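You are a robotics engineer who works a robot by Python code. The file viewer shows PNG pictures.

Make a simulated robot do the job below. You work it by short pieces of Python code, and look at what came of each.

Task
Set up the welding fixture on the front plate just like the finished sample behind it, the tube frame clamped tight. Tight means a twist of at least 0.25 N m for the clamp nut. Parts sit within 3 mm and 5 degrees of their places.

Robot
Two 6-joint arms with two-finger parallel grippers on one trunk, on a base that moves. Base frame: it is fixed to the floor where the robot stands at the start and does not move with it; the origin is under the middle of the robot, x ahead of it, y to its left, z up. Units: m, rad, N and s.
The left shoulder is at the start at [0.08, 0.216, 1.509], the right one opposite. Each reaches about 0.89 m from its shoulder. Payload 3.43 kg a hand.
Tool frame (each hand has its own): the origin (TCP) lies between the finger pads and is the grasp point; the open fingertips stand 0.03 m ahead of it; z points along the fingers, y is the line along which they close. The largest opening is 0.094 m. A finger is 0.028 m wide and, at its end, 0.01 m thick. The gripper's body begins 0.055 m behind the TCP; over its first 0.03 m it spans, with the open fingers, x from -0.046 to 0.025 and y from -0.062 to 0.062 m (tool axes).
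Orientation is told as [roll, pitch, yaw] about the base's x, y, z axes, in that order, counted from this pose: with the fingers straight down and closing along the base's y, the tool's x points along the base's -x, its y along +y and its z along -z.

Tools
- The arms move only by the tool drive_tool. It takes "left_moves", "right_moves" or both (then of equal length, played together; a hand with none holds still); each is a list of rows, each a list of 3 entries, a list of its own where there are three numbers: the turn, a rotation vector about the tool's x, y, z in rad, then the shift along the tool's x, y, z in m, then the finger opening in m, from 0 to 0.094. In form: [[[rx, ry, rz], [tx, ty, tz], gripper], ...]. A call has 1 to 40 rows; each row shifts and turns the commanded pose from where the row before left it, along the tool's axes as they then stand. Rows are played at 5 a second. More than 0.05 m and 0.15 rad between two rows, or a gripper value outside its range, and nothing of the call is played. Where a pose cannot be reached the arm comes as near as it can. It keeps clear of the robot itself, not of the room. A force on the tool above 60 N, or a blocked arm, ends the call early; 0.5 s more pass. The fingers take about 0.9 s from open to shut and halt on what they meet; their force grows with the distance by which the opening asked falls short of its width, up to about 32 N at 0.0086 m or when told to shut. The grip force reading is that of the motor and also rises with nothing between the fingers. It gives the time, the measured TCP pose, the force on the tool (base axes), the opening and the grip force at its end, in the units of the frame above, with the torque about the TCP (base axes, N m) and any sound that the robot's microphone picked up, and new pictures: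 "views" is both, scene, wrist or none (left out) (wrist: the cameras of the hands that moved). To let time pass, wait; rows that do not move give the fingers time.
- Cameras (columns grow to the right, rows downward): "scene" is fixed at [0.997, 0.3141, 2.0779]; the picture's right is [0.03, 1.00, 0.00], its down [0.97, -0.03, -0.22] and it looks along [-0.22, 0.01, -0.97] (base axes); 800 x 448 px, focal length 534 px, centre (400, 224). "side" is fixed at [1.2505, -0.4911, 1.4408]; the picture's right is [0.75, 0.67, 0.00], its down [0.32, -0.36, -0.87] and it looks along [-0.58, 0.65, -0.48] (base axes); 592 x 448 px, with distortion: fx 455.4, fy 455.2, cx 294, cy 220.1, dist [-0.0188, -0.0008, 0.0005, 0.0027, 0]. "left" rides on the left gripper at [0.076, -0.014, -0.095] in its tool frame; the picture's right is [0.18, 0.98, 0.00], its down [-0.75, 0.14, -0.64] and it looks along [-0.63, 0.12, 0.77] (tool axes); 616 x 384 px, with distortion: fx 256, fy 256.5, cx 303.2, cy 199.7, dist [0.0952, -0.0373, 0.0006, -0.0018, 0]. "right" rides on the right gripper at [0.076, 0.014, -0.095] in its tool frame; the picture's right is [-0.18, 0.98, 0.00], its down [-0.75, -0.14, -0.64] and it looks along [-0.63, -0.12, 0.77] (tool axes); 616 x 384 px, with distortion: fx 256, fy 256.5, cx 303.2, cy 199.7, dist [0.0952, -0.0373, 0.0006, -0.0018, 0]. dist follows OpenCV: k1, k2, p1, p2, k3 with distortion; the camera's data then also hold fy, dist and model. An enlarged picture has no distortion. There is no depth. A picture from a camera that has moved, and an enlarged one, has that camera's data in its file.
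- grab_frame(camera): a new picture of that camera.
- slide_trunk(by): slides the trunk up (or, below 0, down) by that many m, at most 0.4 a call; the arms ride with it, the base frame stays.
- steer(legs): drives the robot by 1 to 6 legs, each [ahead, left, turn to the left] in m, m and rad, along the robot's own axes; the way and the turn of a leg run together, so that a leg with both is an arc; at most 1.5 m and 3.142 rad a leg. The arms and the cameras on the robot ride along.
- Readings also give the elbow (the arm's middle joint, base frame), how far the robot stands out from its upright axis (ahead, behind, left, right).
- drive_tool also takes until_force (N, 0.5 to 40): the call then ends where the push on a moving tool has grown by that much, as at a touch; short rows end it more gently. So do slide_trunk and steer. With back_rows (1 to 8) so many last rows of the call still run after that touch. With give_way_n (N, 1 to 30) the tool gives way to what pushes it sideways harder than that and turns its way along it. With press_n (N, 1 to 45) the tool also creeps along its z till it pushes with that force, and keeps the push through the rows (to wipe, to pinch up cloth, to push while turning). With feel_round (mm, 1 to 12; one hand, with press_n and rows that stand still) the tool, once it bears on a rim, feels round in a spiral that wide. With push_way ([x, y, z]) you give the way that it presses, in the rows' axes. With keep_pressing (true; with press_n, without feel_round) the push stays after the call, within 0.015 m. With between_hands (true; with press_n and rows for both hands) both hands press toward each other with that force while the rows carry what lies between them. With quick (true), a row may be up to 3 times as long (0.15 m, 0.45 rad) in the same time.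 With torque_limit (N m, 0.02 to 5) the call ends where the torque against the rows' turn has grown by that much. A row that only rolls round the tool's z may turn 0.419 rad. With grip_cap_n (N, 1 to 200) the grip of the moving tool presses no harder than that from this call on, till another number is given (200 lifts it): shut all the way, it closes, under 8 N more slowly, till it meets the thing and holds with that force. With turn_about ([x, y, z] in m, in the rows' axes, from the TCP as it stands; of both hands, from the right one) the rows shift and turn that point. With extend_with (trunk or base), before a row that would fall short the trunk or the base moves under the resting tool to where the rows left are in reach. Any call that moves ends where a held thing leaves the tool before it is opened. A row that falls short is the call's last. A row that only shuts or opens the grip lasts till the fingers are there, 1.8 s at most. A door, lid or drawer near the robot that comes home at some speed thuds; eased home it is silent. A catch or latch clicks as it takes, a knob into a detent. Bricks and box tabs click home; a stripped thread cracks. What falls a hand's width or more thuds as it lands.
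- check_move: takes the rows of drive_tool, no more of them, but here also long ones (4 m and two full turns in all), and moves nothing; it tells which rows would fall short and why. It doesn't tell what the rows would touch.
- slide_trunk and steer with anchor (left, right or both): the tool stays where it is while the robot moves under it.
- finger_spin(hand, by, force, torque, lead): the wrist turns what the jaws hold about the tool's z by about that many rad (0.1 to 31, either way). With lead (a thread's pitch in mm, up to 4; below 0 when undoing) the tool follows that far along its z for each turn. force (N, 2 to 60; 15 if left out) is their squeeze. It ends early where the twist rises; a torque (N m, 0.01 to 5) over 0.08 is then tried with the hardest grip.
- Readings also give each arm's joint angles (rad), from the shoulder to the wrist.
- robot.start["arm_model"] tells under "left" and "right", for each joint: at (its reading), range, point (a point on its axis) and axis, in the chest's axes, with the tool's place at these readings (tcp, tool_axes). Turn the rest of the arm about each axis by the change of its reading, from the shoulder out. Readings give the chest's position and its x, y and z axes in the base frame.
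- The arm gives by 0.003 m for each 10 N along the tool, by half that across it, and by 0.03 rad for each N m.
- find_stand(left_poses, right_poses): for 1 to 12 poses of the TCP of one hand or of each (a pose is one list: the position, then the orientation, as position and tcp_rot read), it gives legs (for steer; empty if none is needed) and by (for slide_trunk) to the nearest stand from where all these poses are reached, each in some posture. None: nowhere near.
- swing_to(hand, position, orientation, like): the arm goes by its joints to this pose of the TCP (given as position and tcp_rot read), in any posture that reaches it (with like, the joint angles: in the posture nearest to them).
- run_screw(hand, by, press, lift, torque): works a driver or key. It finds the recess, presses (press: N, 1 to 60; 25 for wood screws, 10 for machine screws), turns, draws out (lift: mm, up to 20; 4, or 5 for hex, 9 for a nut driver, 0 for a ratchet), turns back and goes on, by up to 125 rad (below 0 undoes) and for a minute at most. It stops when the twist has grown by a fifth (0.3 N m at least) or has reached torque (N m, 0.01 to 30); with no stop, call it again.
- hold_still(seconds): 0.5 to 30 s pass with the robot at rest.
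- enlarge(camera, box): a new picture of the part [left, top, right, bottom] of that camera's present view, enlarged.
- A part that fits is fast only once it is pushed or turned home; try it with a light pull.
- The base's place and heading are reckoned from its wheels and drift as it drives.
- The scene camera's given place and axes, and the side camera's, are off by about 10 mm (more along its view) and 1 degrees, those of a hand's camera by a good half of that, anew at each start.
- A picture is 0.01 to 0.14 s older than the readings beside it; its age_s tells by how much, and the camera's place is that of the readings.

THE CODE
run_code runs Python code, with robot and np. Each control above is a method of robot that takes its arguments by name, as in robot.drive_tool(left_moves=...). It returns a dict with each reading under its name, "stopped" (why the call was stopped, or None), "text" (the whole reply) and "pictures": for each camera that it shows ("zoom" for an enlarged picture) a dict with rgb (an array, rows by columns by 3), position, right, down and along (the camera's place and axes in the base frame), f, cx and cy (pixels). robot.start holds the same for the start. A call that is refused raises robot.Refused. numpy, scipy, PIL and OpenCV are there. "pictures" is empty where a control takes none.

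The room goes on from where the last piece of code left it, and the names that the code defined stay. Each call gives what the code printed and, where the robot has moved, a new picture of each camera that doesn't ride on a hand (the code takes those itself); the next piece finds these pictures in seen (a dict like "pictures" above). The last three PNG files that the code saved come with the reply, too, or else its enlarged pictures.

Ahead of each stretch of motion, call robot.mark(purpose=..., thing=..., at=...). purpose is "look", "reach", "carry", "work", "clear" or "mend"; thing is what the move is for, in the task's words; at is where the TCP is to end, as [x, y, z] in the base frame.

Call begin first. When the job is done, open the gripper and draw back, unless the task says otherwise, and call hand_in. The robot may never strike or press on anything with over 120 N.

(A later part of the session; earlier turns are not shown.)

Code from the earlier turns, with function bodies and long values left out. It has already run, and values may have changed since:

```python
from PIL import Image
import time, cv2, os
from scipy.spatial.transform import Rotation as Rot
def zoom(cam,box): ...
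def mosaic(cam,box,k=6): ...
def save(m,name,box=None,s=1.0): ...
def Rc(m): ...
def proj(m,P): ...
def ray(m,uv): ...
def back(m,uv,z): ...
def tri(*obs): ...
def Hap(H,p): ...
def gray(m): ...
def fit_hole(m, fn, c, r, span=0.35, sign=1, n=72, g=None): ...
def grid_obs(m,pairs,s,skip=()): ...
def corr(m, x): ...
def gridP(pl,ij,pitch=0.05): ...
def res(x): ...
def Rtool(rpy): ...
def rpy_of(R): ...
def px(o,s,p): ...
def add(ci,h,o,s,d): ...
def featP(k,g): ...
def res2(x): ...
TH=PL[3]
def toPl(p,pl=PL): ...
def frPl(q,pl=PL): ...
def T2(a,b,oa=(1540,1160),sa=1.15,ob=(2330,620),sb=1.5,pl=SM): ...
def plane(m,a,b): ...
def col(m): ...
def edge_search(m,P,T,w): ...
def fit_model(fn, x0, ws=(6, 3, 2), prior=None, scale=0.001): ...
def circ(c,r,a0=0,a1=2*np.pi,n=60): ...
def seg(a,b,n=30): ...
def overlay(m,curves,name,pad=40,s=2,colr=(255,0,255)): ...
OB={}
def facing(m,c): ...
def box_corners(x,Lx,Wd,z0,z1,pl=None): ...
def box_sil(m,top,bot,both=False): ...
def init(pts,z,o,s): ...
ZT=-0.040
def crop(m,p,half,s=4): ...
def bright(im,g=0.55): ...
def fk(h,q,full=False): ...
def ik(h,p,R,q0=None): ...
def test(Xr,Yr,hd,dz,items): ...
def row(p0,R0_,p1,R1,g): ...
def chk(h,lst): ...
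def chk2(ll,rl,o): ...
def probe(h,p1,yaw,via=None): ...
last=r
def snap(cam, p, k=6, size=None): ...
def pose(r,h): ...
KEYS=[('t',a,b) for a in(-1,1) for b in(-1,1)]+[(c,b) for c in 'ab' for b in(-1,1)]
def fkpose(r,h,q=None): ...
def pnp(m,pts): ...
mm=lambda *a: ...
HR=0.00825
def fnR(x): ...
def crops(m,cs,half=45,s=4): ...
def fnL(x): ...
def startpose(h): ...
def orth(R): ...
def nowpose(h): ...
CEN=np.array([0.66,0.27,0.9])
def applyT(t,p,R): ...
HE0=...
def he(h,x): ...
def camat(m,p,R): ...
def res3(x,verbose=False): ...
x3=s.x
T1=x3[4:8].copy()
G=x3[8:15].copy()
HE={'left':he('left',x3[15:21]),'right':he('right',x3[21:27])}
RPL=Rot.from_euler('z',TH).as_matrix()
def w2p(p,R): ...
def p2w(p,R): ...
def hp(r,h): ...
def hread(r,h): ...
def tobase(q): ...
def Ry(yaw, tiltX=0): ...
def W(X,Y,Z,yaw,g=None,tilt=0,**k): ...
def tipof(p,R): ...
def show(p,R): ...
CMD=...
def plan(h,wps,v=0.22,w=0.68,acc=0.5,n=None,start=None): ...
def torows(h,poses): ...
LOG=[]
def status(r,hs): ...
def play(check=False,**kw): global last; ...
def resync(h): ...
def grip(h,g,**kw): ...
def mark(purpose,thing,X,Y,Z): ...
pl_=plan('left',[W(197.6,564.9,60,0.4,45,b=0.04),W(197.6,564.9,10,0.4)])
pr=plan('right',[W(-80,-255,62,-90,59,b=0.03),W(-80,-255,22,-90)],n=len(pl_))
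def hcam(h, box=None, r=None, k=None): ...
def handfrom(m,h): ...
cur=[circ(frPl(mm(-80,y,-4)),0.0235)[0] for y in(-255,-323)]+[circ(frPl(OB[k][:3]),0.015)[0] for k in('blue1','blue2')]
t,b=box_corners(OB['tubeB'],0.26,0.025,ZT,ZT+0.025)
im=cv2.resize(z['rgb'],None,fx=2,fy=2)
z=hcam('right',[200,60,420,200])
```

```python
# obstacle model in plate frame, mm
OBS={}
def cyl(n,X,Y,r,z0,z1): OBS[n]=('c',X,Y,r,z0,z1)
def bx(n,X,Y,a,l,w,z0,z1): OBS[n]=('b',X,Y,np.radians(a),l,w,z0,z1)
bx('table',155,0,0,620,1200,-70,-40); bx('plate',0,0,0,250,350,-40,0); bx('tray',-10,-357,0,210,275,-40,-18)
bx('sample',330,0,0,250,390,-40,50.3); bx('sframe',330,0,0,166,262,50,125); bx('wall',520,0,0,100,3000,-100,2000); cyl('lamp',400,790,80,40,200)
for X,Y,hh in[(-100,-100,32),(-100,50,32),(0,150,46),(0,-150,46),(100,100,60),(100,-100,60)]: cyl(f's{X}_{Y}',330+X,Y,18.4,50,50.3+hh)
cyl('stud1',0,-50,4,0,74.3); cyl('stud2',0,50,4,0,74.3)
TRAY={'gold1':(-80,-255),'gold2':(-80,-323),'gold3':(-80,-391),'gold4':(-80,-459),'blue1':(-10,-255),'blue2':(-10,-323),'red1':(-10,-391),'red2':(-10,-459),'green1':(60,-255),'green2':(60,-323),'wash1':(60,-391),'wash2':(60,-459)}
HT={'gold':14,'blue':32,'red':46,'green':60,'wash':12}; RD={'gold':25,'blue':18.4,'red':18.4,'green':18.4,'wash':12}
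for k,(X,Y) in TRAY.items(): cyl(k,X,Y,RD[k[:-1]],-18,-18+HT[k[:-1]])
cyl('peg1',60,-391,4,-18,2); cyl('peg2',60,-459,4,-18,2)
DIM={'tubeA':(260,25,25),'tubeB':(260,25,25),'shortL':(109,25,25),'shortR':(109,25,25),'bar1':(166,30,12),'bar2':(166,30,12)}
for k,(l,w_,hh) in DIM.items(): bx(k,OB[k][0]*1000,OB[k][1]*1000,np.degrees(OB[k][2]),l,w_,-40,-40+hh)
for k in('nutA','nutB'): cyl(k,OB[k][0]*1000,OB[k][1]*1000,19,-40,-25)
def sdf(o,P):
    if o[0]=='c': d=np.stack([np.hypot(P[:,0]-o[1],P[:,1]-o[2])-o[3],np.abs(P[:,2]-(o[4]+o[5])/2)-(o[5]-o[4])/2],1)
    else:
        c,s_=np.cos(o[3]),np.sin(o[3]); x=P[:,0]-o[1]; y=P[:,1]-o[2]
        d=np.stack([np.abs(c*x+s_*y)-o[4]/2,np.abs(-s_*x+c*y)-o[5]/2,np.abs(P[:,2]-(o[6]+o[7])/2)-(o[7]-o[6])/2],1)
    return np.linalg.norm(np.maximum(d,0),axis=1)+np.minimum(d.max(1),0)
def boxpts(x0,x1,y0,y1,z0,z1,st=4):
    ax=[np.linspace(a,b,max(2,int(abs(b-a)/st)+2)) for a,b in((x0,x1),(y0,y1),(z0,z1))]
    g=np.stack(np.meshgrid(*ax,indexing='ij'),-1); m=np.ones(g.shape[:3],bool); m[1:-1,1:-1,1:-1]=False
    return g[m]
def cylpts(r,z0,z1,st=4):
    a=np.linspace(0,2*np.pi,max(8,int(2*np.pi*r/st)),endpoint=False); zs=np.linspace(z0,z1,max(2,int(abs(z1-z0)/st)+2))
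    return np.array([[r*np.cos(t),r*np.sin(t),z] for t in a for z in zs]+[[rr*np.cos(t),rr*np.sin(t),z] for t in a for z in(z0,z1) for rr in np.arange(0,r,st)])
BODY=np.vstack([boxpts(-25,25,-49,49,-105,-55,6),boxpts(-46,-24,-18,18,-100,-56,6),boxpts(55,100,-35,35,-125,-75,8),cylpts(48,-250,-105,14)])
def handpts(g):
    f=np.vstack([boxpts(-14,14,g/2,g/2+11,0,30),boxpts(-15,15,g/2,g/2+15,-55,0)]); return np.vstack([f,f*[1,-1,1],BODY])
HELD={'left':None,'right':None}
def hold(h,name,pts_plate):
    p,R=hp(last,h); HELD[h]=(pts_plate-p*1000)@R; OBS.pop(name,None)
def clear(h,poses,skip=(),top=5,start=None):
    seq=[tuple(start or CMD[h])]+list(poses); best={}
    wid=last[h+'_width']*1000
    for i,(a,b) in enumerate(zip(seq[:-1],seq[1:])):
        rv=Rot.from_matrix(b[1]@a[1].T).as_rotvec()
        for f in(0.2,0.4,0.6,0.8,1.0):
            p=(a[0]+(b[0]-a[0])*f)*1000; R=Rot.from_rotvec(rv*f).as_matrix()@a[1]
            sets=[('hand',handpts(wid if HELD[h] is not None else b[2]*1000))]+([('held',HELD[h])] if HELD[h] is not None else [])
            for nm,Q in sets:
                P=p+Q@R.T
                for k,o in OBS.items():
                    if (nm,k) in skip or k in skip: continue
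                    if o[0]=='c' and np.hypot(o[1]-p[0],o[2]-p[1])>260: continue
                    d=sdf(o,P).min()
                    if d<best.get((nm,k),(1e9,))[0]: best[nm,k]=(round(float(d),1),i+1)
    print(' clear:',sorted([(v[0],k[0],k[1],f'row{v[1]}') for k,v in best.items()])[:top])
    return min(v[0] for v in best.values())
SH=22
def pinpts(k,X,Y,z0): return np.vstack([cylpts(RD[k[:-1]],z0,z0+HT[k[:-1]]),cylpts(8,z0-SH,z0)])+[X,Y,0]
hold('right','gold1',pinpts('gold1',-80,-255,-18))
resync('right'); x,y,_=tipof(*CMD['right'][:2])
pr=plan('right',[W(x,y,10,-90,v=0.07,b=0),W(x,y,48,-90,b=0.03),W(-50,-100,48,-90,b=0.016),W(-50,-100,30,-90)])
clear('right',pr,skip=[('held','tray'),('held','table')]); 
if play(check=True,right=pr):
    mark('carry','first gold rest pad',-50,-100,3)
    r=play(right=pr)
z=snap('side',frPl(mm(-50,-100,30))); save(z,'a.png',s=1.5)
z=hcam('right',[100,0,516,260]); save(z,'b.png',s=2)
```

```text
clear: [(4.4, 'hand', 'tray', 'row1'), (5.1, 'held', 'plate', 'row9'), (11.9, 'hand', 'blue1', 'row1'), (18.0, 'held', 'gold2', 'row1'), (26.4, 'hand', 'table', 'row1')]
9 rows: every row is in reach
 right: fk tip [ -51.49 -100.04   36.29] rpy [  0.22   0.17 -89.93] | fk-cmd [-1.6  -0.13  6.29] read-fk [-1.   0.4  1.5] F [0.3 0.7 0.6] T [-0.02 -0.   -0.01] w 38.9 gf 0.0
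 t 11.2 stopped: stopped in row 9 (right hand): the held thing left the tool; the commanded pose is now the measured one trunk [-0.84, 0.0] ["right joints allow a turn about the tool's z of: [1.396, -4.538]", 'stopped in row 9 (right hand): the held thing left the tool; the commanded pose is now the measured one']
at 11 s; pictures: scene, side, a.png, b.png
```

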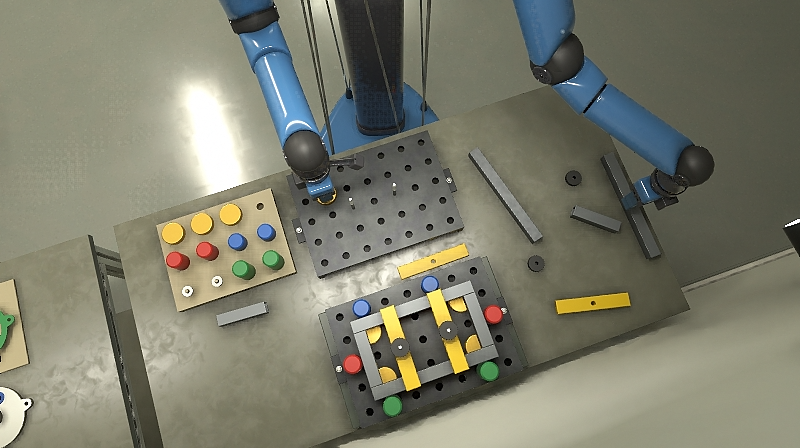

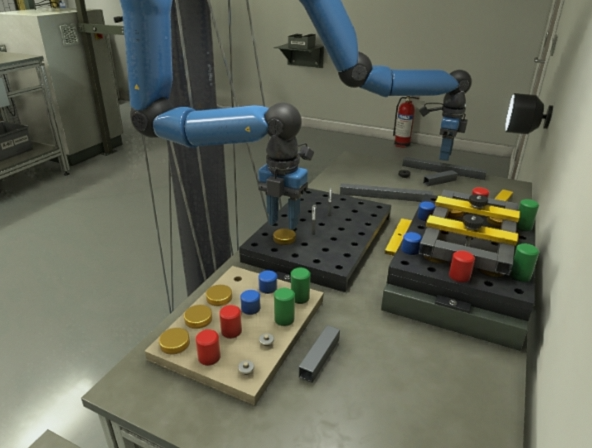

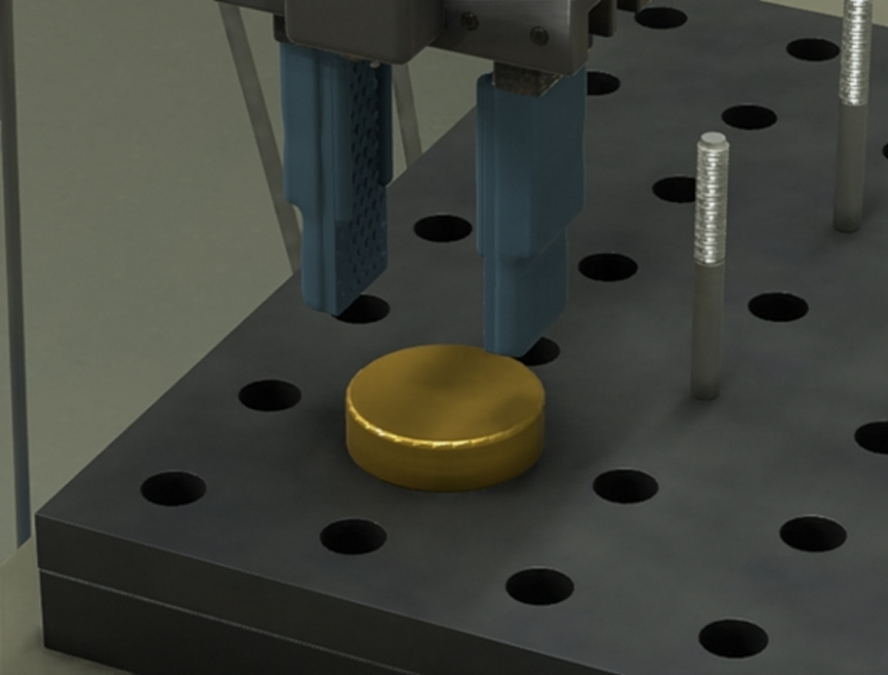

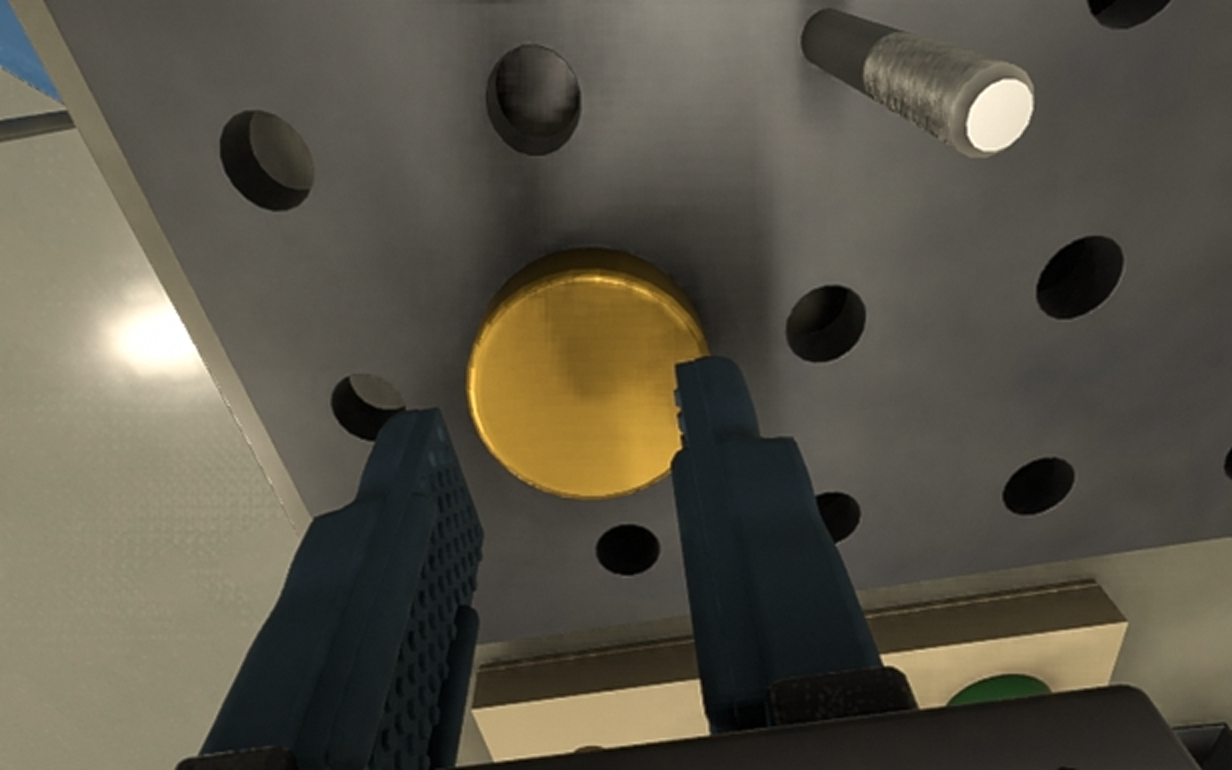

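```python
print(last['text'])
for q in pr: print(show(*q[:2]),q[2])
def holes_fit(m,holes,extra=None,ws=(5,3,2)):
    def fn(x):
        c=corr(m,x); c['c']=col(m)
        return [(c,*circ(frPl(mm(X,Y,0)),HR)) for X,Y in holes]+([(c,)+e for e in extra] if extra else [])
    x,e,n=fit_model(fn,np.zeros(6),ws=ws,prior=lambda x:np.r_[x[:3]/0.002,x[3:]/0.002]*0.5); return corr(m,x),x,e
z=hcam('right',[100,0,516,260]); zc,x,e=holes_fit(z,[(-100,-50),(-50,-50),(0,-100),(50,-100),(50,-150),(-50,-150)][:]); print(x,e,show(*handfrom(zc,'right')),'| fk',show(*hp(last,'right')))
zs=snap('side',frPl(mm(-50,-100,10)))
def fn(x):
    c=frPl(x[:3]); aD=facing(zs,c); aH=facing(zc,c)
    return [(zs,*circ(c,x[3],aD-1.4,aD+1.4)),(zs,*circ(c+[0,0,0.0137],x[3],aD+1.7,aD+4.6)),(zc,*circ(c,x[3],aH-0.9,aH+0.9)),(zc,*circ(c+[0,0,0.0137],x[3],aH+1.2,aH+3.4))]
x,e,n=fit_model(fn,[-0.05,-0.1,0,0.0246],ws=(6,3,2)); print(x*1000,e)
a=overlay(zs,[P for m,P,T in fn(x) if m is zs],None,s=3); Image.fromarray(a).save('a.png')
Image.fromarray(np.hstack([crop(snap('scene',frPl(mm(-80,-255,-18))),frPl(mm(-80,-255,-18)),80),crop(snap('side',frPl(mm(-80,-255,-18))),frPl(mm(-80,-255,-18)),80)])).save('b.png')
```

```text
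clock: 11.2
left_position: [0.6943, 0.8663, 0.9405]
left_tcp_rot: [-0.003, -0.001, 0.294]
left_force: [0.7, 0.3, -0.2]
left_wrist_torque: [0.0, -0.01, -0.06]
left_width: 0.0446
left_grasp_force: 0.1
left_joint angles: [0.817, 0.387, 0.0, 1.168, 0.002, -1.555, -0.559]
left_elbow: [0.4878, 0.6273, 1.1867]
right_position: [0.6438, 0.1569, 0.9674]
right_tcp_rot: [0.0, 0.004, -1.281]
right_force: [0.1, 0.8, 0.6]
right_wrist_torque: [-0.02, -0.01, -0.01]
right_width: 0.0389
right_grasp_force: 0.0
right_joint angles: [-0.302, -0.237, 0.0, 2.0, 0.003, -1.759, 1.62]
right_elbow: [0.3434, 0.0493, 1.1503]
right joints allow a turn about the tool's z of: [1.396, -4.538]
trunk travel left (down, up): [-0.84, 0.0]
robot x, y, heading: [0.3031, 0.2816, 0.037]
stands out: [0.468, 0.371, 0.625, 0.359]
chest position: [0.3025, 0.279, 1.5074]
chest axes: [[0.9993, 0.0369, -0.0002], [-0.0369, 0.9993, 0.0], [0.0002, 0.0, 1.0]]
stopped in row 9 (right hand): the held thing left the tool; the commanded pose is now the measured one
tip [ -79.76 -255.61   -7.11] rpy [  0.02  -0.11 -90.05] 0.039
tip [ -79.76 -255.61    5.79] rpy [  0.    -0.03 -90.01] 0.039
tip [ -79.76 -255.61   22.57] rpy [  0.   0. -90.] 0.039
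tip [ -76.69 -239.55   46.7 ] rpy [  0.   0. -90.] 0.039
tip [ -69.08 -199.79   48.  ] rpy [  0.   0. -90.] 0.039
tip [ -61.46 -159.94   48.  ] rpy [  0.   0. -90.] 0.039
tip [ -54.08 -121.34   48.  ] rpy [  0.   0. -90.] 0.039
tip [ -50.1  -100.54   38.46] rpy [  0.   0. -90.] 0.039
tip [ -50. -100.   30.] rpy [  0.   0. -90.] 0.039
[-0.0087 -0.001  -0.0005 -0.0016  0.0014  0.0006] 0.2717917334851524 tip [-52.84 -99.25  37.55] rpy [  0.13  -0.32 -89.95] | fk tip [ -51.49 -100.04   36.29] rpy [  0.22   0.17 -89.93]
[-49.7419 -99.8681  -0.0967  24.6439] 0.2532022079778091
at 11 s; pictures: a.png, b.png
```

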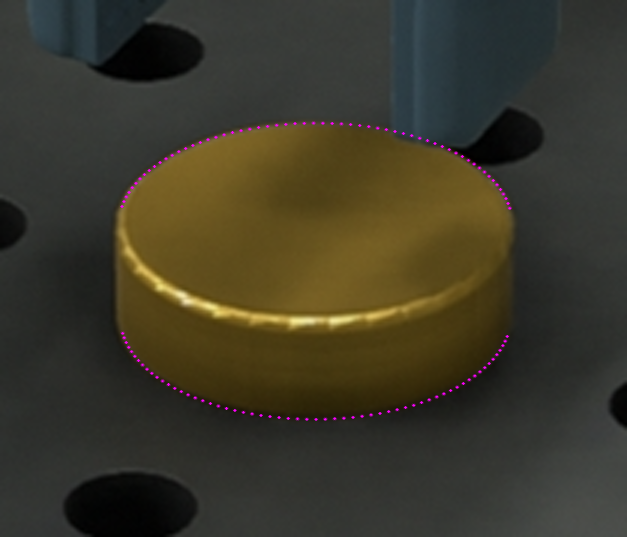

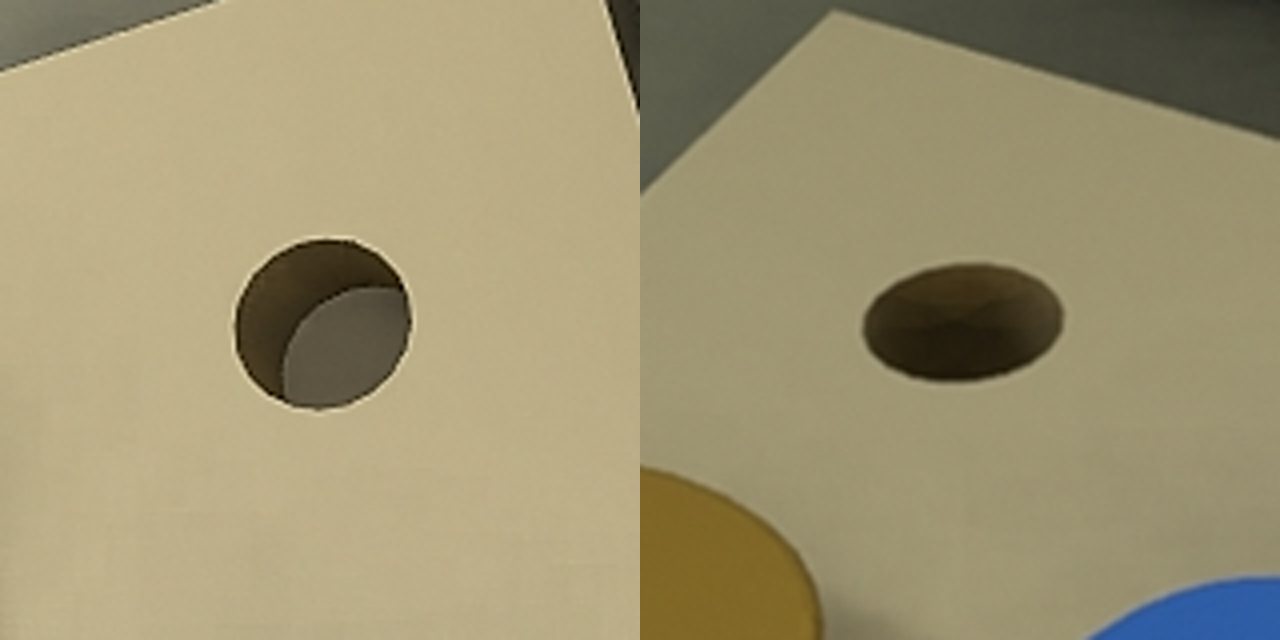

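```python
HELD['right']=None; cyl('gold1',-50,-100,25,0,14)
rr=robot.grab_frame(camera='right'); print([k for k in rr.keys()]); pc=rr['pictures']['right']
Rt=Rc(pc)@HE0['right'][1].T; print(show(*w2p(*applyT(T1,pc['position']-Rt@np.array([0.0755,0.0141,-0.0953]),Rt))))
resync('right'); CMD['right'][2]=0.039
pr=plan('right',[W(-80,-323,36,-90,59,b=0.025),W(-80,-323,6,-90)])
clear('right',pr)
mark('reach','second gold rest pad',-80,-323,-17)
r=play(right=pr); print(r['chest position'],r['chest axes'])
z=hcam('right',[100,0,516,260])
def tray_fit(z,names,holes=()):
    ex=[]
    for k in names:
        if k.startswith('gold'):
            c=frPl(mm(*TRAY[k],-18)); a=facing(z,c); ex+=[circ(c,0.0246,a-0.9,a+0.9),circ(c+[0,0,0.0137],0.0246,a+1.7,a+4.6)]
        else: ex.append(circ(frPl(OB[k][:3]),0.015))
    ex+=[circ(frPl(mm(*TRAY[k],-18)),HR) for k in holes]
    return holes_fit(z,[],ex)
zc,x,e=tray_fit(z,['gold2','gold3','blue2'],['gold1']); print(x,e,show(*handfrom(zc,'right')))
overlay(z,[circ(frPl(mm(-80,y,-4)),0.0235)[0] for y in(-391,-323)]+[circ(frPl(OB[k][:3]),0.015)[0] for k in('blue1','blue2')],'a.png',pad=200,s=2);
```

```text
['stopped', 'text', 'taken', 'pictures']
tip [-51.89 -99.44  36.52] rpy [  0.06   0.02 -89.97]
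 clear: [(11.0, 'hand', 'gold2', 'row8'), (11.1, 'hand', 'blue2', 'row8'), (22.2, 'hand', 'blue1', 'row5'), (22.4, 'hand', 'gold1', 'row2'), (24.0, 'hand', 'tray', 'row8')]
 right: fk tip [ -81.37 -321.84    5.32] rpy [ -0.05   0.02 -89.96] | fk-cmd [-1.34  1.15 -0.68] read-fk [-1.5  1.   0.4] F [-0.1  0.4  0.4] T [0.01 0.02 0.  ] w 58.7 gf 0.1
 t 13.2 stopped: None trunk [-0.84, 0.0] ["right joints allow a turn about the tool's z of: [2.094, -3.84]"]
[0.3023, 0.2794, 1.5074] [[0.9993, 0.0369, -0.0001], [-0.0369, 0.9993, -0.0003], [0.0001, 0.0003, 1.0]]
[ 0.0006  0.0247 -0.0011  0.0026  0.0008  0.0023] 0.31825848934332596 tip [ -81.61 -320.8     7.5 ] rpy [ -1.39   0.47 -90.02]
at 13 s; pictures: scene, side, a.png
```

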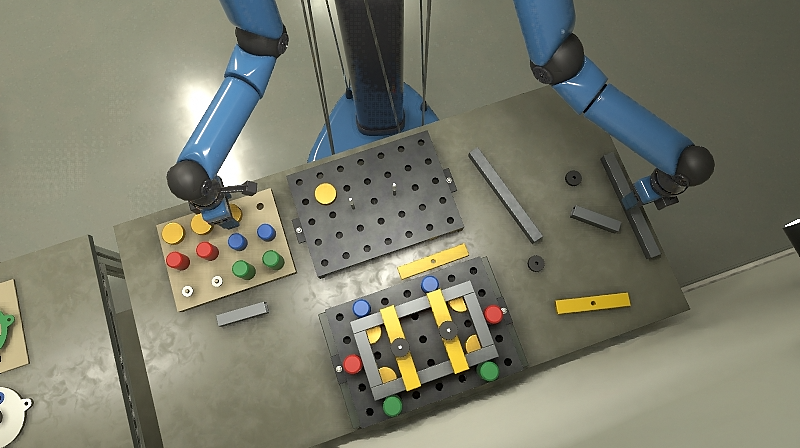

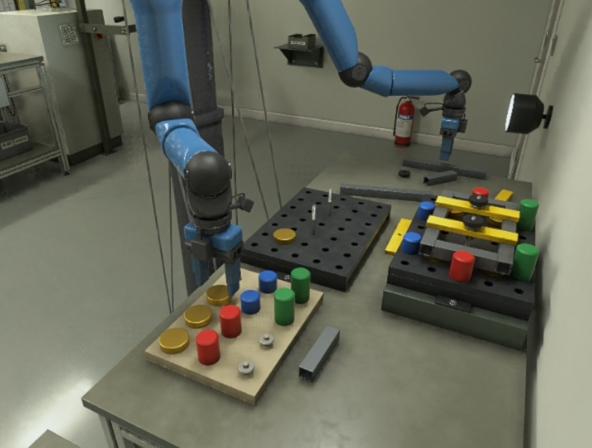

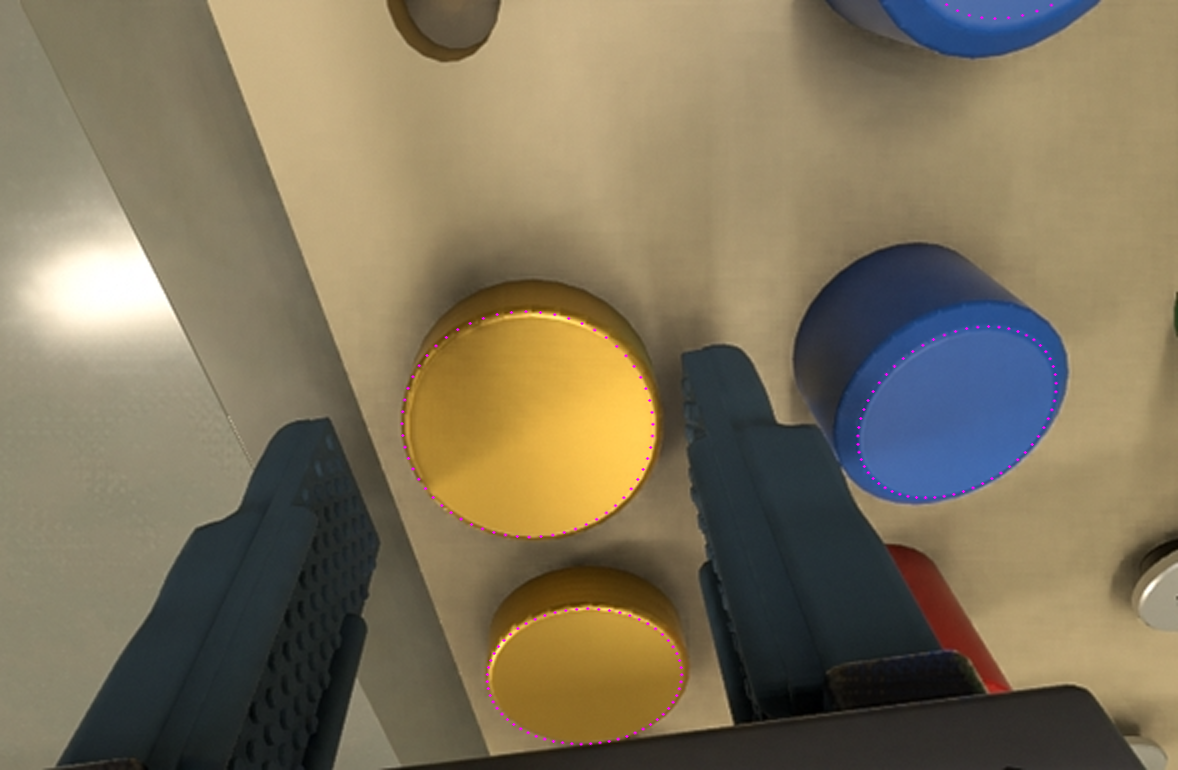

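```python
for r_ in LOG: print(r_['clock'],r_['chest position'],r_['chest axes'][2],r_['robot x, y, heading'])
def holes_fit(m,holes,extra=None,ws=(6,3,2),sr=0.00005):
    def fn(x):
        c=corr(m,x); c['c']=col(m)
        return [(c,*circ(frPl(mm(X,Y,0)),HR)) for X,Y in holes]+([(c,)+e for e in extra] if extra else [])
    x,e,n=fit_model(fn,np.zeros(6),ws=ws,prior=lambda x:np.repeat(np.r_[x[:3]/0.002*0.5],200)); return corr(m,x),x,e
zc,x,e=tray_fit(z,['gold2','gold3','blue2'],['gold1']); print(x,e,show(*handfrom(zc,'right')))
def side_check(h,name='a.png',s=2):
    p,R=p2w(*hp(last,h)); zs=snap('side',p+[0,0,0.01]); g=G.copy(); g[1]=last[h+'_width']/2+0.0008
    im=cv2.resize(bright(zs['rgb'],0.7),None,fx=s,fy=s,interpolation=cv2.INTER_CUBIC)
    for k in KEYS:
        u=(proj(zs,p+R@featP(k,g))+0.5)*s-0.5; cv2.circle(im,(int(round(u[0])),int(round(u[1]))),2,(255,0,255),-1)
    Image.fromarray(im).save(name); print('px per mm',zs['f']/np.linalg.norm(zs['position']-p)*s/1000)
side_check('right')
```

```text
6.9 [0.3025, 0.2792, 1.5074] [0.0002, 0.0002, 1.0] [0.3031, 0.2816, 0.037]
7.9 [0.3026, 0.279, 1.5074] [0.0003, 0.0, 1.0] [0.3031, 0.2816, 0.037]
8.7 [0.3028, 0.2792, 1.5074] [0.0004, 0.0001, 1.0] [0.3031, 0.2816, 0.037]
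11.2 [0.3025, 0.279, 1.5074] [0.0002, 0.0, 1.0] [0.3031, 0.2816, 0.037]
13.2 [0.3023, 0.2794, 1.5074] [0.0001, 0.0003, 1.0] [0.3031, 0.2816, 0.037]
[-0.      0.      0.0001 -0.0011  0.0009  0.0016] 0.014967574135708112 tip [ -82.13 -320.71    6.91] rpy [ -0.05   0.02 -89.95]
px per mm 6.243742086464097
at 13 s; pictures: a.png
```

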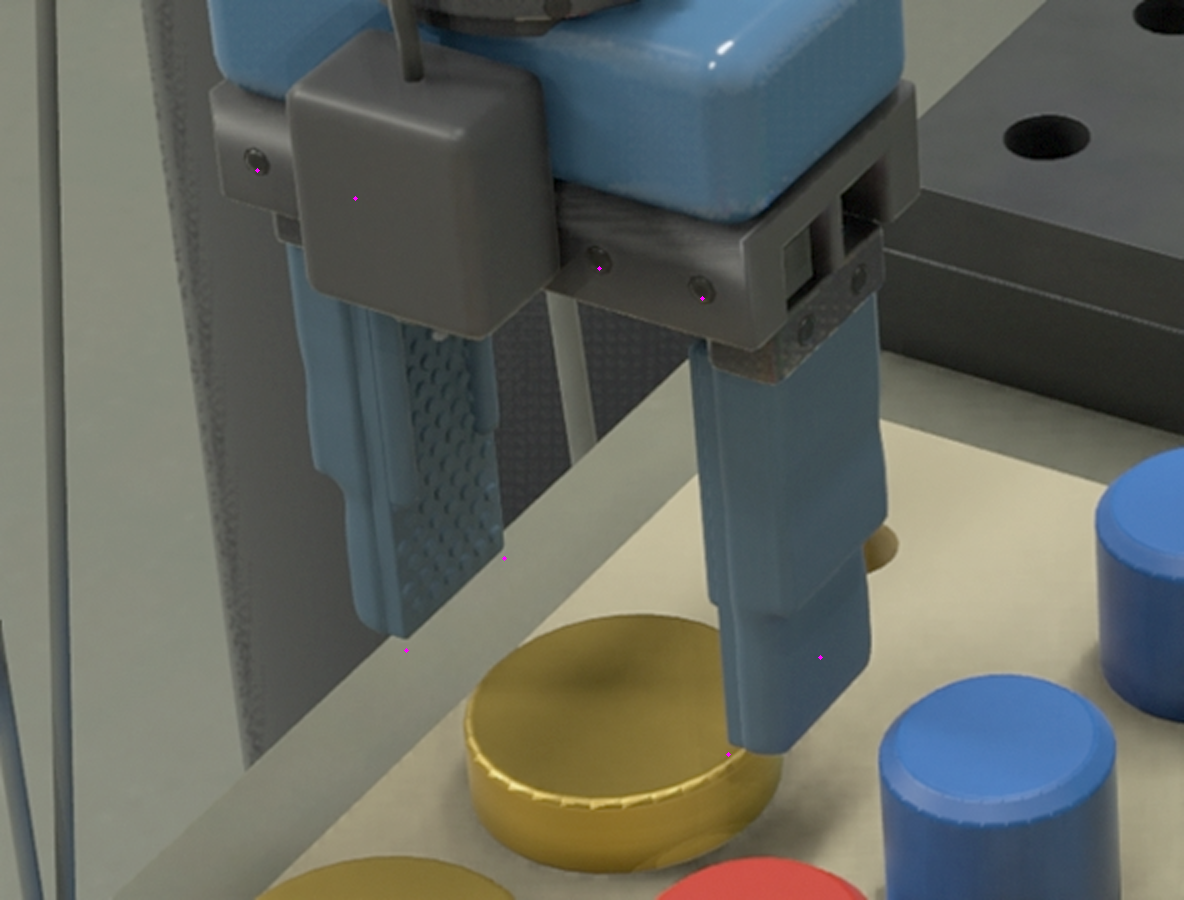

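```python
OFF={'right':mm(-0.8,1.0,1.5),'left':mm(-0.8,1.0,1.3)}
def hp(r,h):
    p,R=applyT(T1,*fkpose(r,h)); p,R=w2p(p,orth(R)); return p+OFF[h],R
resync('right')
r=play(right=plan('right',[W(-80,-323,0,-90,b=0.004),W(-80,-323,-17,-90)],v=0.07))
r=grip('right',0)
hold('right','gold2',pinpts('gold2',-80,-323,-18))
zA=hcam('right',[200,100,420,240])
mark('carry','second gold rest pad',50,-100,1)
r=play(right=plan('right',[W(-80,-323,10,-90)],v=0.05))
zB=hcam('right',[200,100,420,240]); zs=snap('side',frPl(mm(-80,-323,10)))
Image.fromarray(np.hstack([zA['rgb'],zB['rgb']])).save('a.png'); save(zs,'b.png',s=2)
```

```text
right: fk tip [ -80.07 -322.79  -17.01] rpy [ -0.13   0.1  -89.96] | fk-cmd [-0.    0.16 -0.01] read-fk [ 0.3 -2.1 -0.9] F [-1.2 -0.3  1.6] T [-0.02 -0.02  0.  ] w 58.5 gf 0.0
 t 14.0 stopped: None trunk [-0.84, 0.0] ["right joints allow a turn about the tool's z of: [2.094, -3.84]"]
 right: fk tip [ -79.82 -323.11  -16.84] rpy [  0.09  -0.08 -89.96] | fk-cmd [ 0.13 -0.07  0.16] read-fk [ 0.3 -1.9 -1.1] F [0.3 0.2 1. ] T [ 0.   -0.02  0.  ] w 49.3 gf 31.8
 t 15.3 stopped: None trunk [-0.84, 0.0] ["right joints allow a turn about the tool's z of: [2.094, -3.84]"]
 right: fk tip [ -78.6  -323.34   10.37] rpy [ -0.01   0.01 -89.96] | fk-cmd [ 1.41 -0.34  0.37] read-fk [-0.  -1.  -0.9] F [ 0.4 -0.3 -2. ] T [0.01 0.02 0.03] w 49.3 gf 31.5
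 t 16.6 stopped: None trunk [-0.84, 0.0] ["right joints allow a turn about the tool's z of: [2.094, -3.84]"]
at 17 s; pictures: scene, side, a.png, b.png
```

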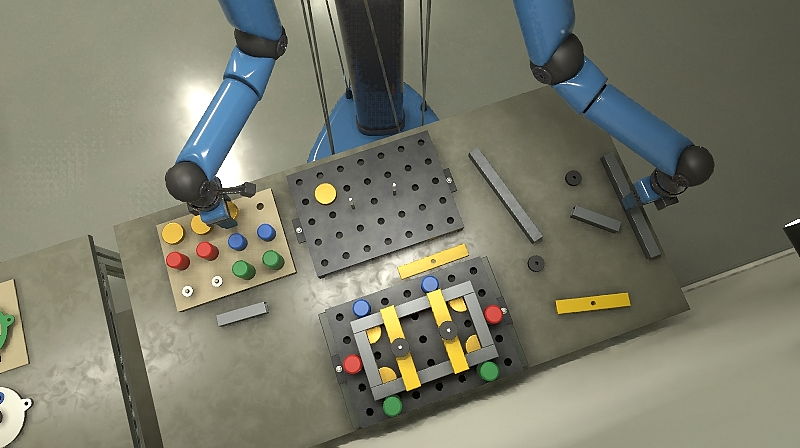

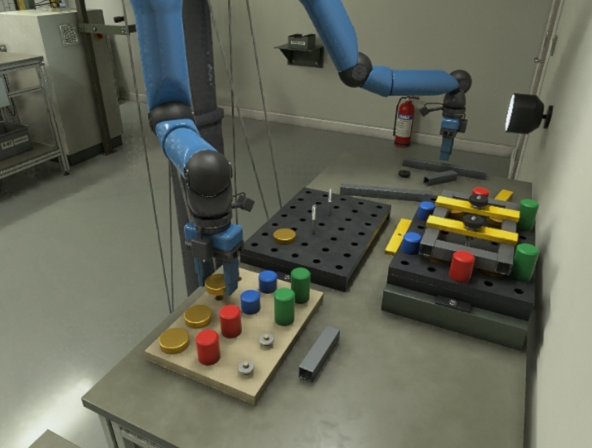

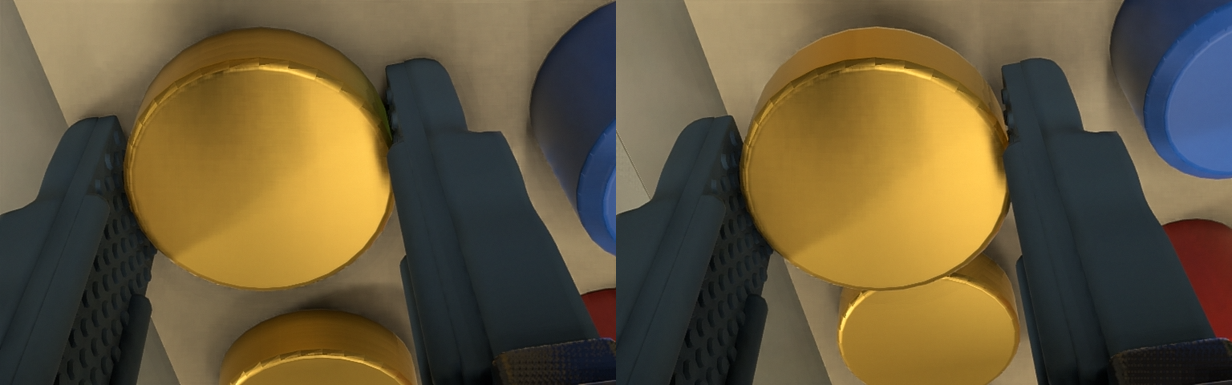

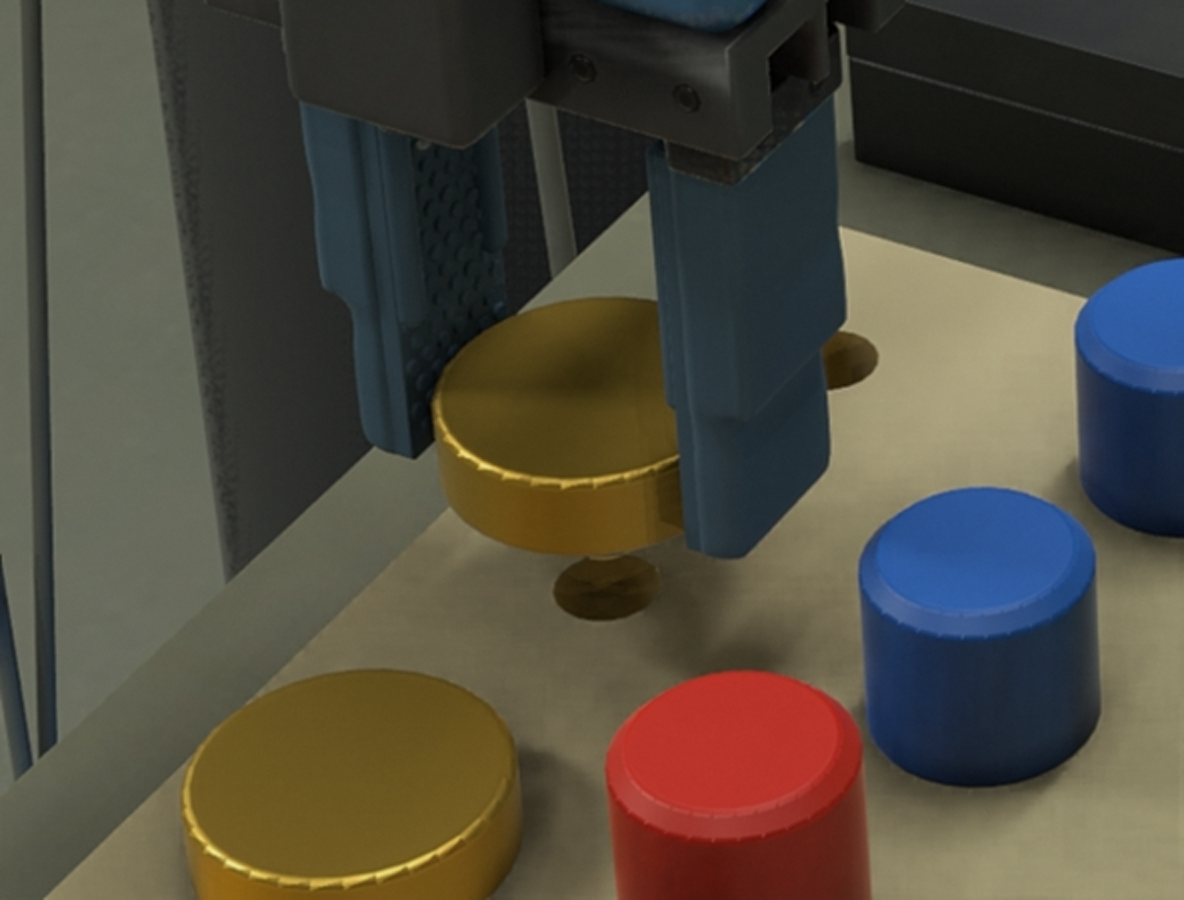

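```python
zC=hcam('right',[200,100,420,240])
d=np.abs(zC['rgb'].astype(int)-zB['rgb']).mean(); print('change',d)
SH=16
HELD['right']=None
p,R=hp(last,'right'); tp=tipof(p,R); HELD['right']=(pinpts('gold2',tp[0],tp[1],tp[2]-1.2)-p*1000)@R
CMD['right'][2]=0
pr=plan('right',[W(-78,-320,44,-90,b=0.03),W(50,-100,44,-90,b=0.018),W(50,-100,21,-90)],v=0.18,acc=0.4)
clear('right',pr)
if d<6:
    r=play(right=pr)
def goldpose(h,guess,base_dz=0.0137):
    # pad's base centre from the side and hand cameras, hand camera placed by the plate's holes
    z=hcam(h,[100,0,516,260]); return z
def vis_holes(z,h,exclude_r=45):
    p,R=hp(last,h); tp=tipof(p,R); out=[]
    pts=[p*1000+handpts(last[h+'_width']*1000)[:-len(BODY)]@R.T, p*1000+boxpts(-25,25,-49,49,-75,-55,2)@R.T]+([p*1000+HELD[h]@R.T] if HELD[h] is not None else [])
    for k,o in OBS.items():
        if o[0]=='c' and abs(o[1])<130 and abs(o[2])<180: pts.append(cylpts(o[3],o[4],o[5],3)+[o[1],o[2],0])
        if o[0]=='b' and abs(o[1])<130 and abs(o[2])<180 and k!='plate': pts.append(boxpts(-o[4]/2,o[4]/2,-o[5]/2,o[5]/2,o[6],o[7],3)@Rot.from_euler('z',o[3]).as_matrix().T+[o[1],o[2],0])
    mask=np.zeros(z['rgb'].shape[:2],np.uint8)
    for Q in pts:
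        Wd=frPl(Q/1000); Wd=Wd[(Wd-z['position'])@z['along']>0.01]
        for u in proj(z,Wd):
            if abs(u[0])<5000 and abs(u[1])<5000: cv2.circle(mask,(int(u[0]),int(u[1])),9,255,-1)
    for X in range(-100,101,50):
        for Y in range(-150,151,50):
            if X==0 and abs(Y)==50: continue
            Wd=circ(frPl(mm(X,Y,0)),HR+0.001,n=16)[0]
            if ((Wd-z['position'])@z['along']).min()<0.03: continue
            u=proj(z,Wd).astype(int)
            if u.min()>5 and u[:,0].max()<mask.shape[1]-5 and u[:,1].max()<mask.shape[0]-5 and mask[u[:,1],u[:,0]].max()==0: out.append((X,Y))
    return out
def locate(h,box=[20,0,596,250]):
    z=hcam(h,box); hs=vis_holes(z,h); zc,x,e=holes_fit(z,hs)
    p,R=handfrom(zc,h); print(' vis',len(hs),'holes',show(p,R),'vis-fk',np.round((p-hp(last,h)[0])*1000,2))
    return zc,(p,R)
zc,pv=locate('right')
def held_gold(zc,pv):
    tp=tipof(*pv); zs=snap('side',frPl(tp/1000)); z2=hcam('right',[200,100,420,240]); z2['position']=zc['position']; z2['right'],z2['down'],z2['along']=zc['right'],zc['down'],zc['along']
    def fn(x):
        c=frPl(x[:3]); aD=facing(zs,c); aH=facing(z2,c)
        return [(zs,*circ(c,0.02465,aD-1.4,aD+0.4)),(zs,*circ(c+[0,0,0.0137],0.02465,aD+3.0,aD+4.2)),(z2,*circ(c,0.02465,aH-1.0,aH+0.9)),(z2,*circ(c+[0,0,0.0137],0.0243,aH+2.2,aH+4.0))]
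    x,e,n=fit_model(fn,tp/1000-[0,0,0.001],ws=(8,4,2)); print(' pad base',x*1000,e)
    a=overlay(zs,[P for m,P,T in fn(x) if m is zs],None,s=2,pad=60); b=overlay(z2,[P for m,P,T in fn(x) if m is z2],None,s=2)
    H=max(a.shape[0],b.shape[0]); Image.fromarray(np.hstack([np.pad(i,((0,H-i.shape[0]),(0,0),(0,0))) for i in(a,b)])).save('a.png')
    return x*1000
xg=held_gold(zc,pv)
```

```text
change 6.119283746556474
 clear: [(3.8, 'held', 'plate', 'row11'), (12.2, 'held', 'tray', 'row1'), (12.8, 'held', 'blue1', 'row5'), (15.7, 'hand', 'blue2', 'row1'), (21.0, 'hand', 'plate', 'row11')]
 vis 0 holes tip [ -78.6  -323.34   10.37] rpy [ -0.01   0.01 -89.96] vis-fk [0. 0. 0.]
 pad base [ -79.0192 -323.1203    8.5481] 0.4429298370447332
at 17 s; pictures: a.png
```

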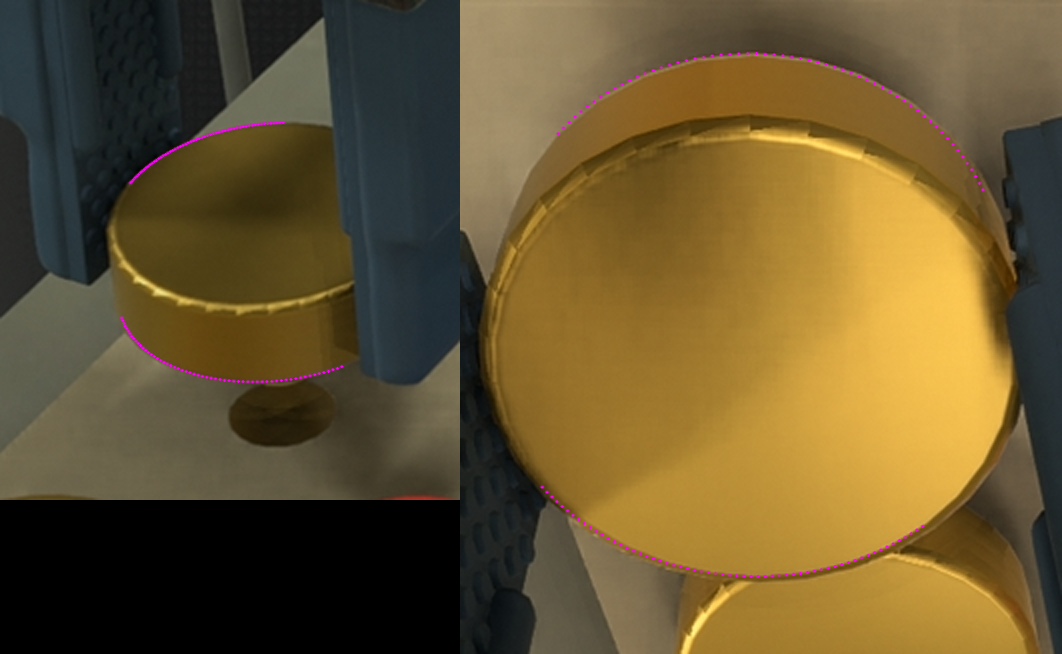

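```python
zD=hcam('right',[200,100,420,240])
def padfit(z,x0=(0,0,0.0312)):
    c0=camat(z,*HE['right']); c0['c']=col(z)
    def fn(x):
        c=np.array(x[:3]); a=0
        return [(c0,*circ(c,0.02465,-1.0,1.0)),(c0,*circ(c-[0,0,0.0137],0.0243,2.3,4.0))]
    return fit_model(fn,x0,ws=(8,4,2))
for z_ in(zB,zC,zD): x,e,n=padfit(z_); print(x*1000,e,z_['rgb'].mean())
Image.fromarray(np.hstack([zB['rgb'],zD['rgb']])).save('a.png')
```

```text
[ 0.1122 -0.2723 32.0503] 0.2649264117434882 86.30057766908416
[ 0.1119 -0.2773 32.0543] 0.2697341430430452 92.41714313824703
[ 0.1116 -0.278  32.054 ] 0.2659918335655491 83.02402456850508
at 17 s; pictures: a.png
```

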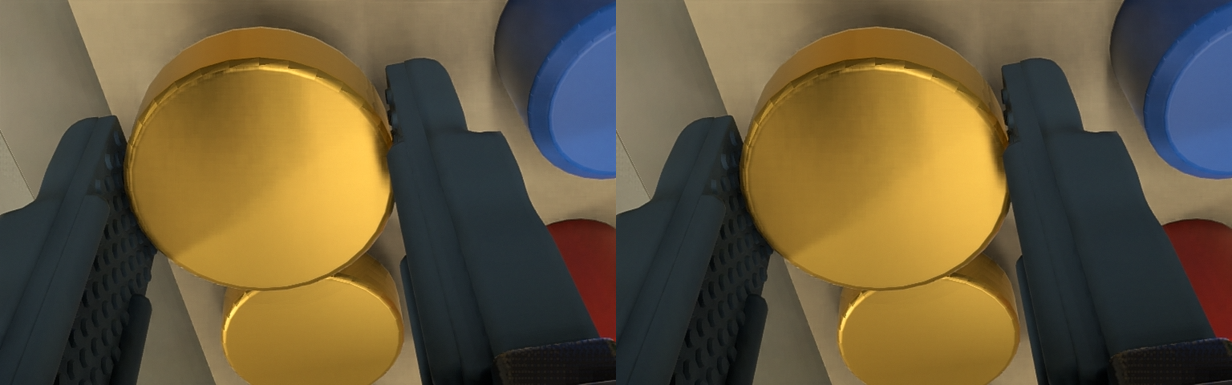

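```python
pr=plan('right',[W(-78,-320,44,-90,b=0.03),W(50,-100,44,-90,b=0.018),W(50,-100,21,-90)],v=0.18,acc=0.4)
r=play(right=pr)
print(padfit(hcam('right',[200,100,420,240]))[0]*1000)
zc,pv=locate('right'); xg=held_gold(zc,pv)
```

```text
right: fk tip [  50.96 -101.52   21.23] rpy [ -0.     0.   -90.07] | fk-cmd [ 0.96 -1.52  0.23] read-fk [-0.2 -0.5  0.3] F [-0.2  1.  -2.6] T [-0.    0.02  0.03] w 49.3 gf 32.0
 t 19.2 stopped: None trunk [-0.84, 0.0] ["right joints allow a turn about the tool's z of: [1.396, -4.538]"]
[ 0.1217 -0.2397 32.0361]
 vis 2 holes tip [  51.1  -101.08   21.4 ] rpy [ -0.     0.   -90.07] vis-fk [0.14 0.44 0.17]
 pad base [  51.1548 -100.6909   20.2734] 0.2453301229605946
at 19 s; pictures: scene, side, a.png
```

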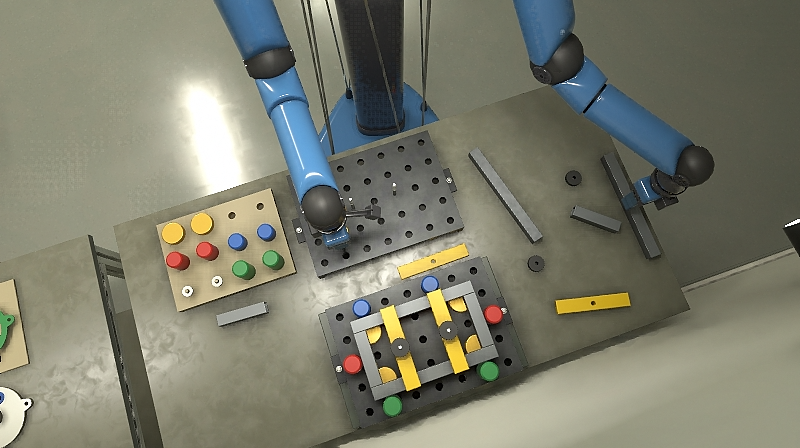

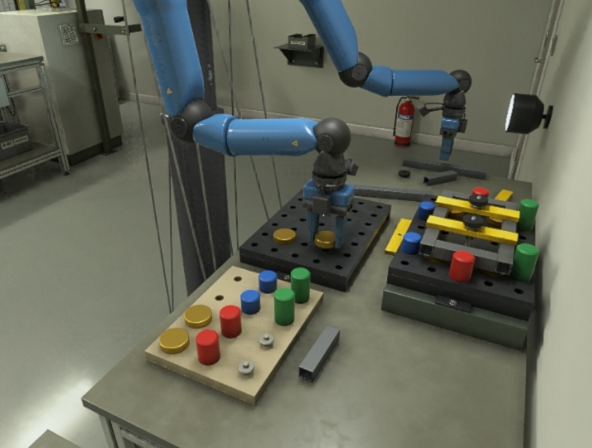

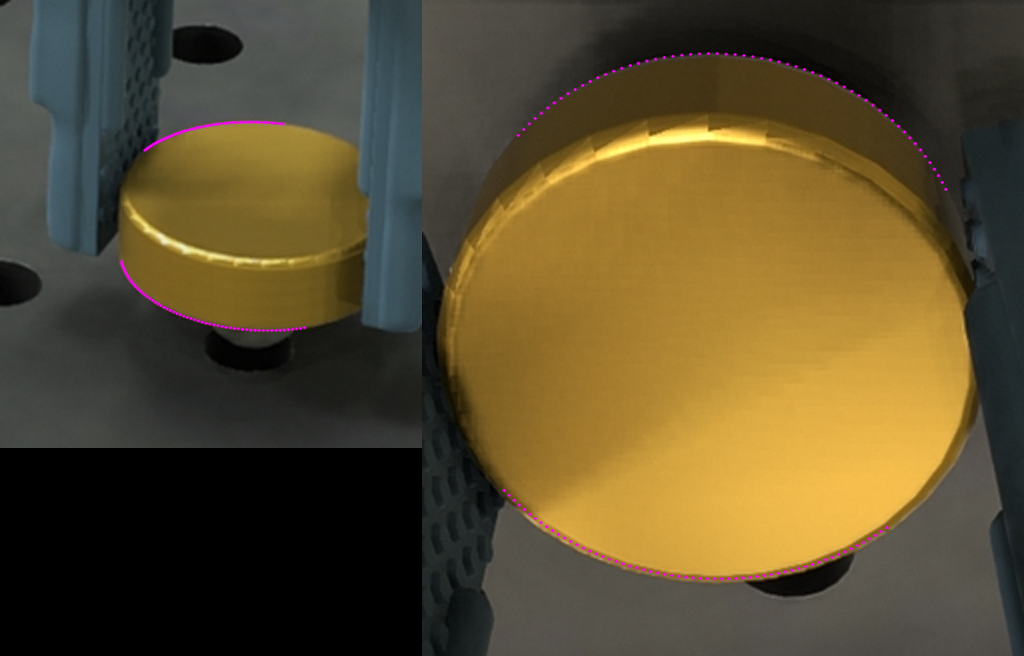

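```python
def rel(h,*ds,**k):
    p,R,g=CMD[h]; return [dict(p=p+mm(*d),R=R,g=None,**k) for d in ds]
def insert(h,err,base_z,f=7,over=1.5):
    r=play(**{h:plan(h,rel(h,(-err[0],-err[1],-1.5),(-err[0],-err[1],-base_z-over),b=0.001),v=0.03)},until_force=f)
    if r['stopped']: resync(h)
    return r
r=insert('right',xg[:2]-[50,-100],xg[2])
save(snap('side',frPl(mm(50,-100,10))),'a.png',s=1.5)
```

```text
right: fk tip [  48.56 -100.9     1.32] rpy [  0.08  -0.02 -90.07] | fk-cmd [-0.33 -1.58  2.09] read-fk [ 2.  -0.6 -1.4] F [-0.4 -1.   3.4] T [-0.03  0.08  0.  ] w 49.3 gf 32.2
 t 20.6 stopped: None trunk [-0.84, 0.0] ["right joints allow a turn about the tool's z of: [1.396, -4.538]"]
at 21 s; pictures: scene, side, a.png
```

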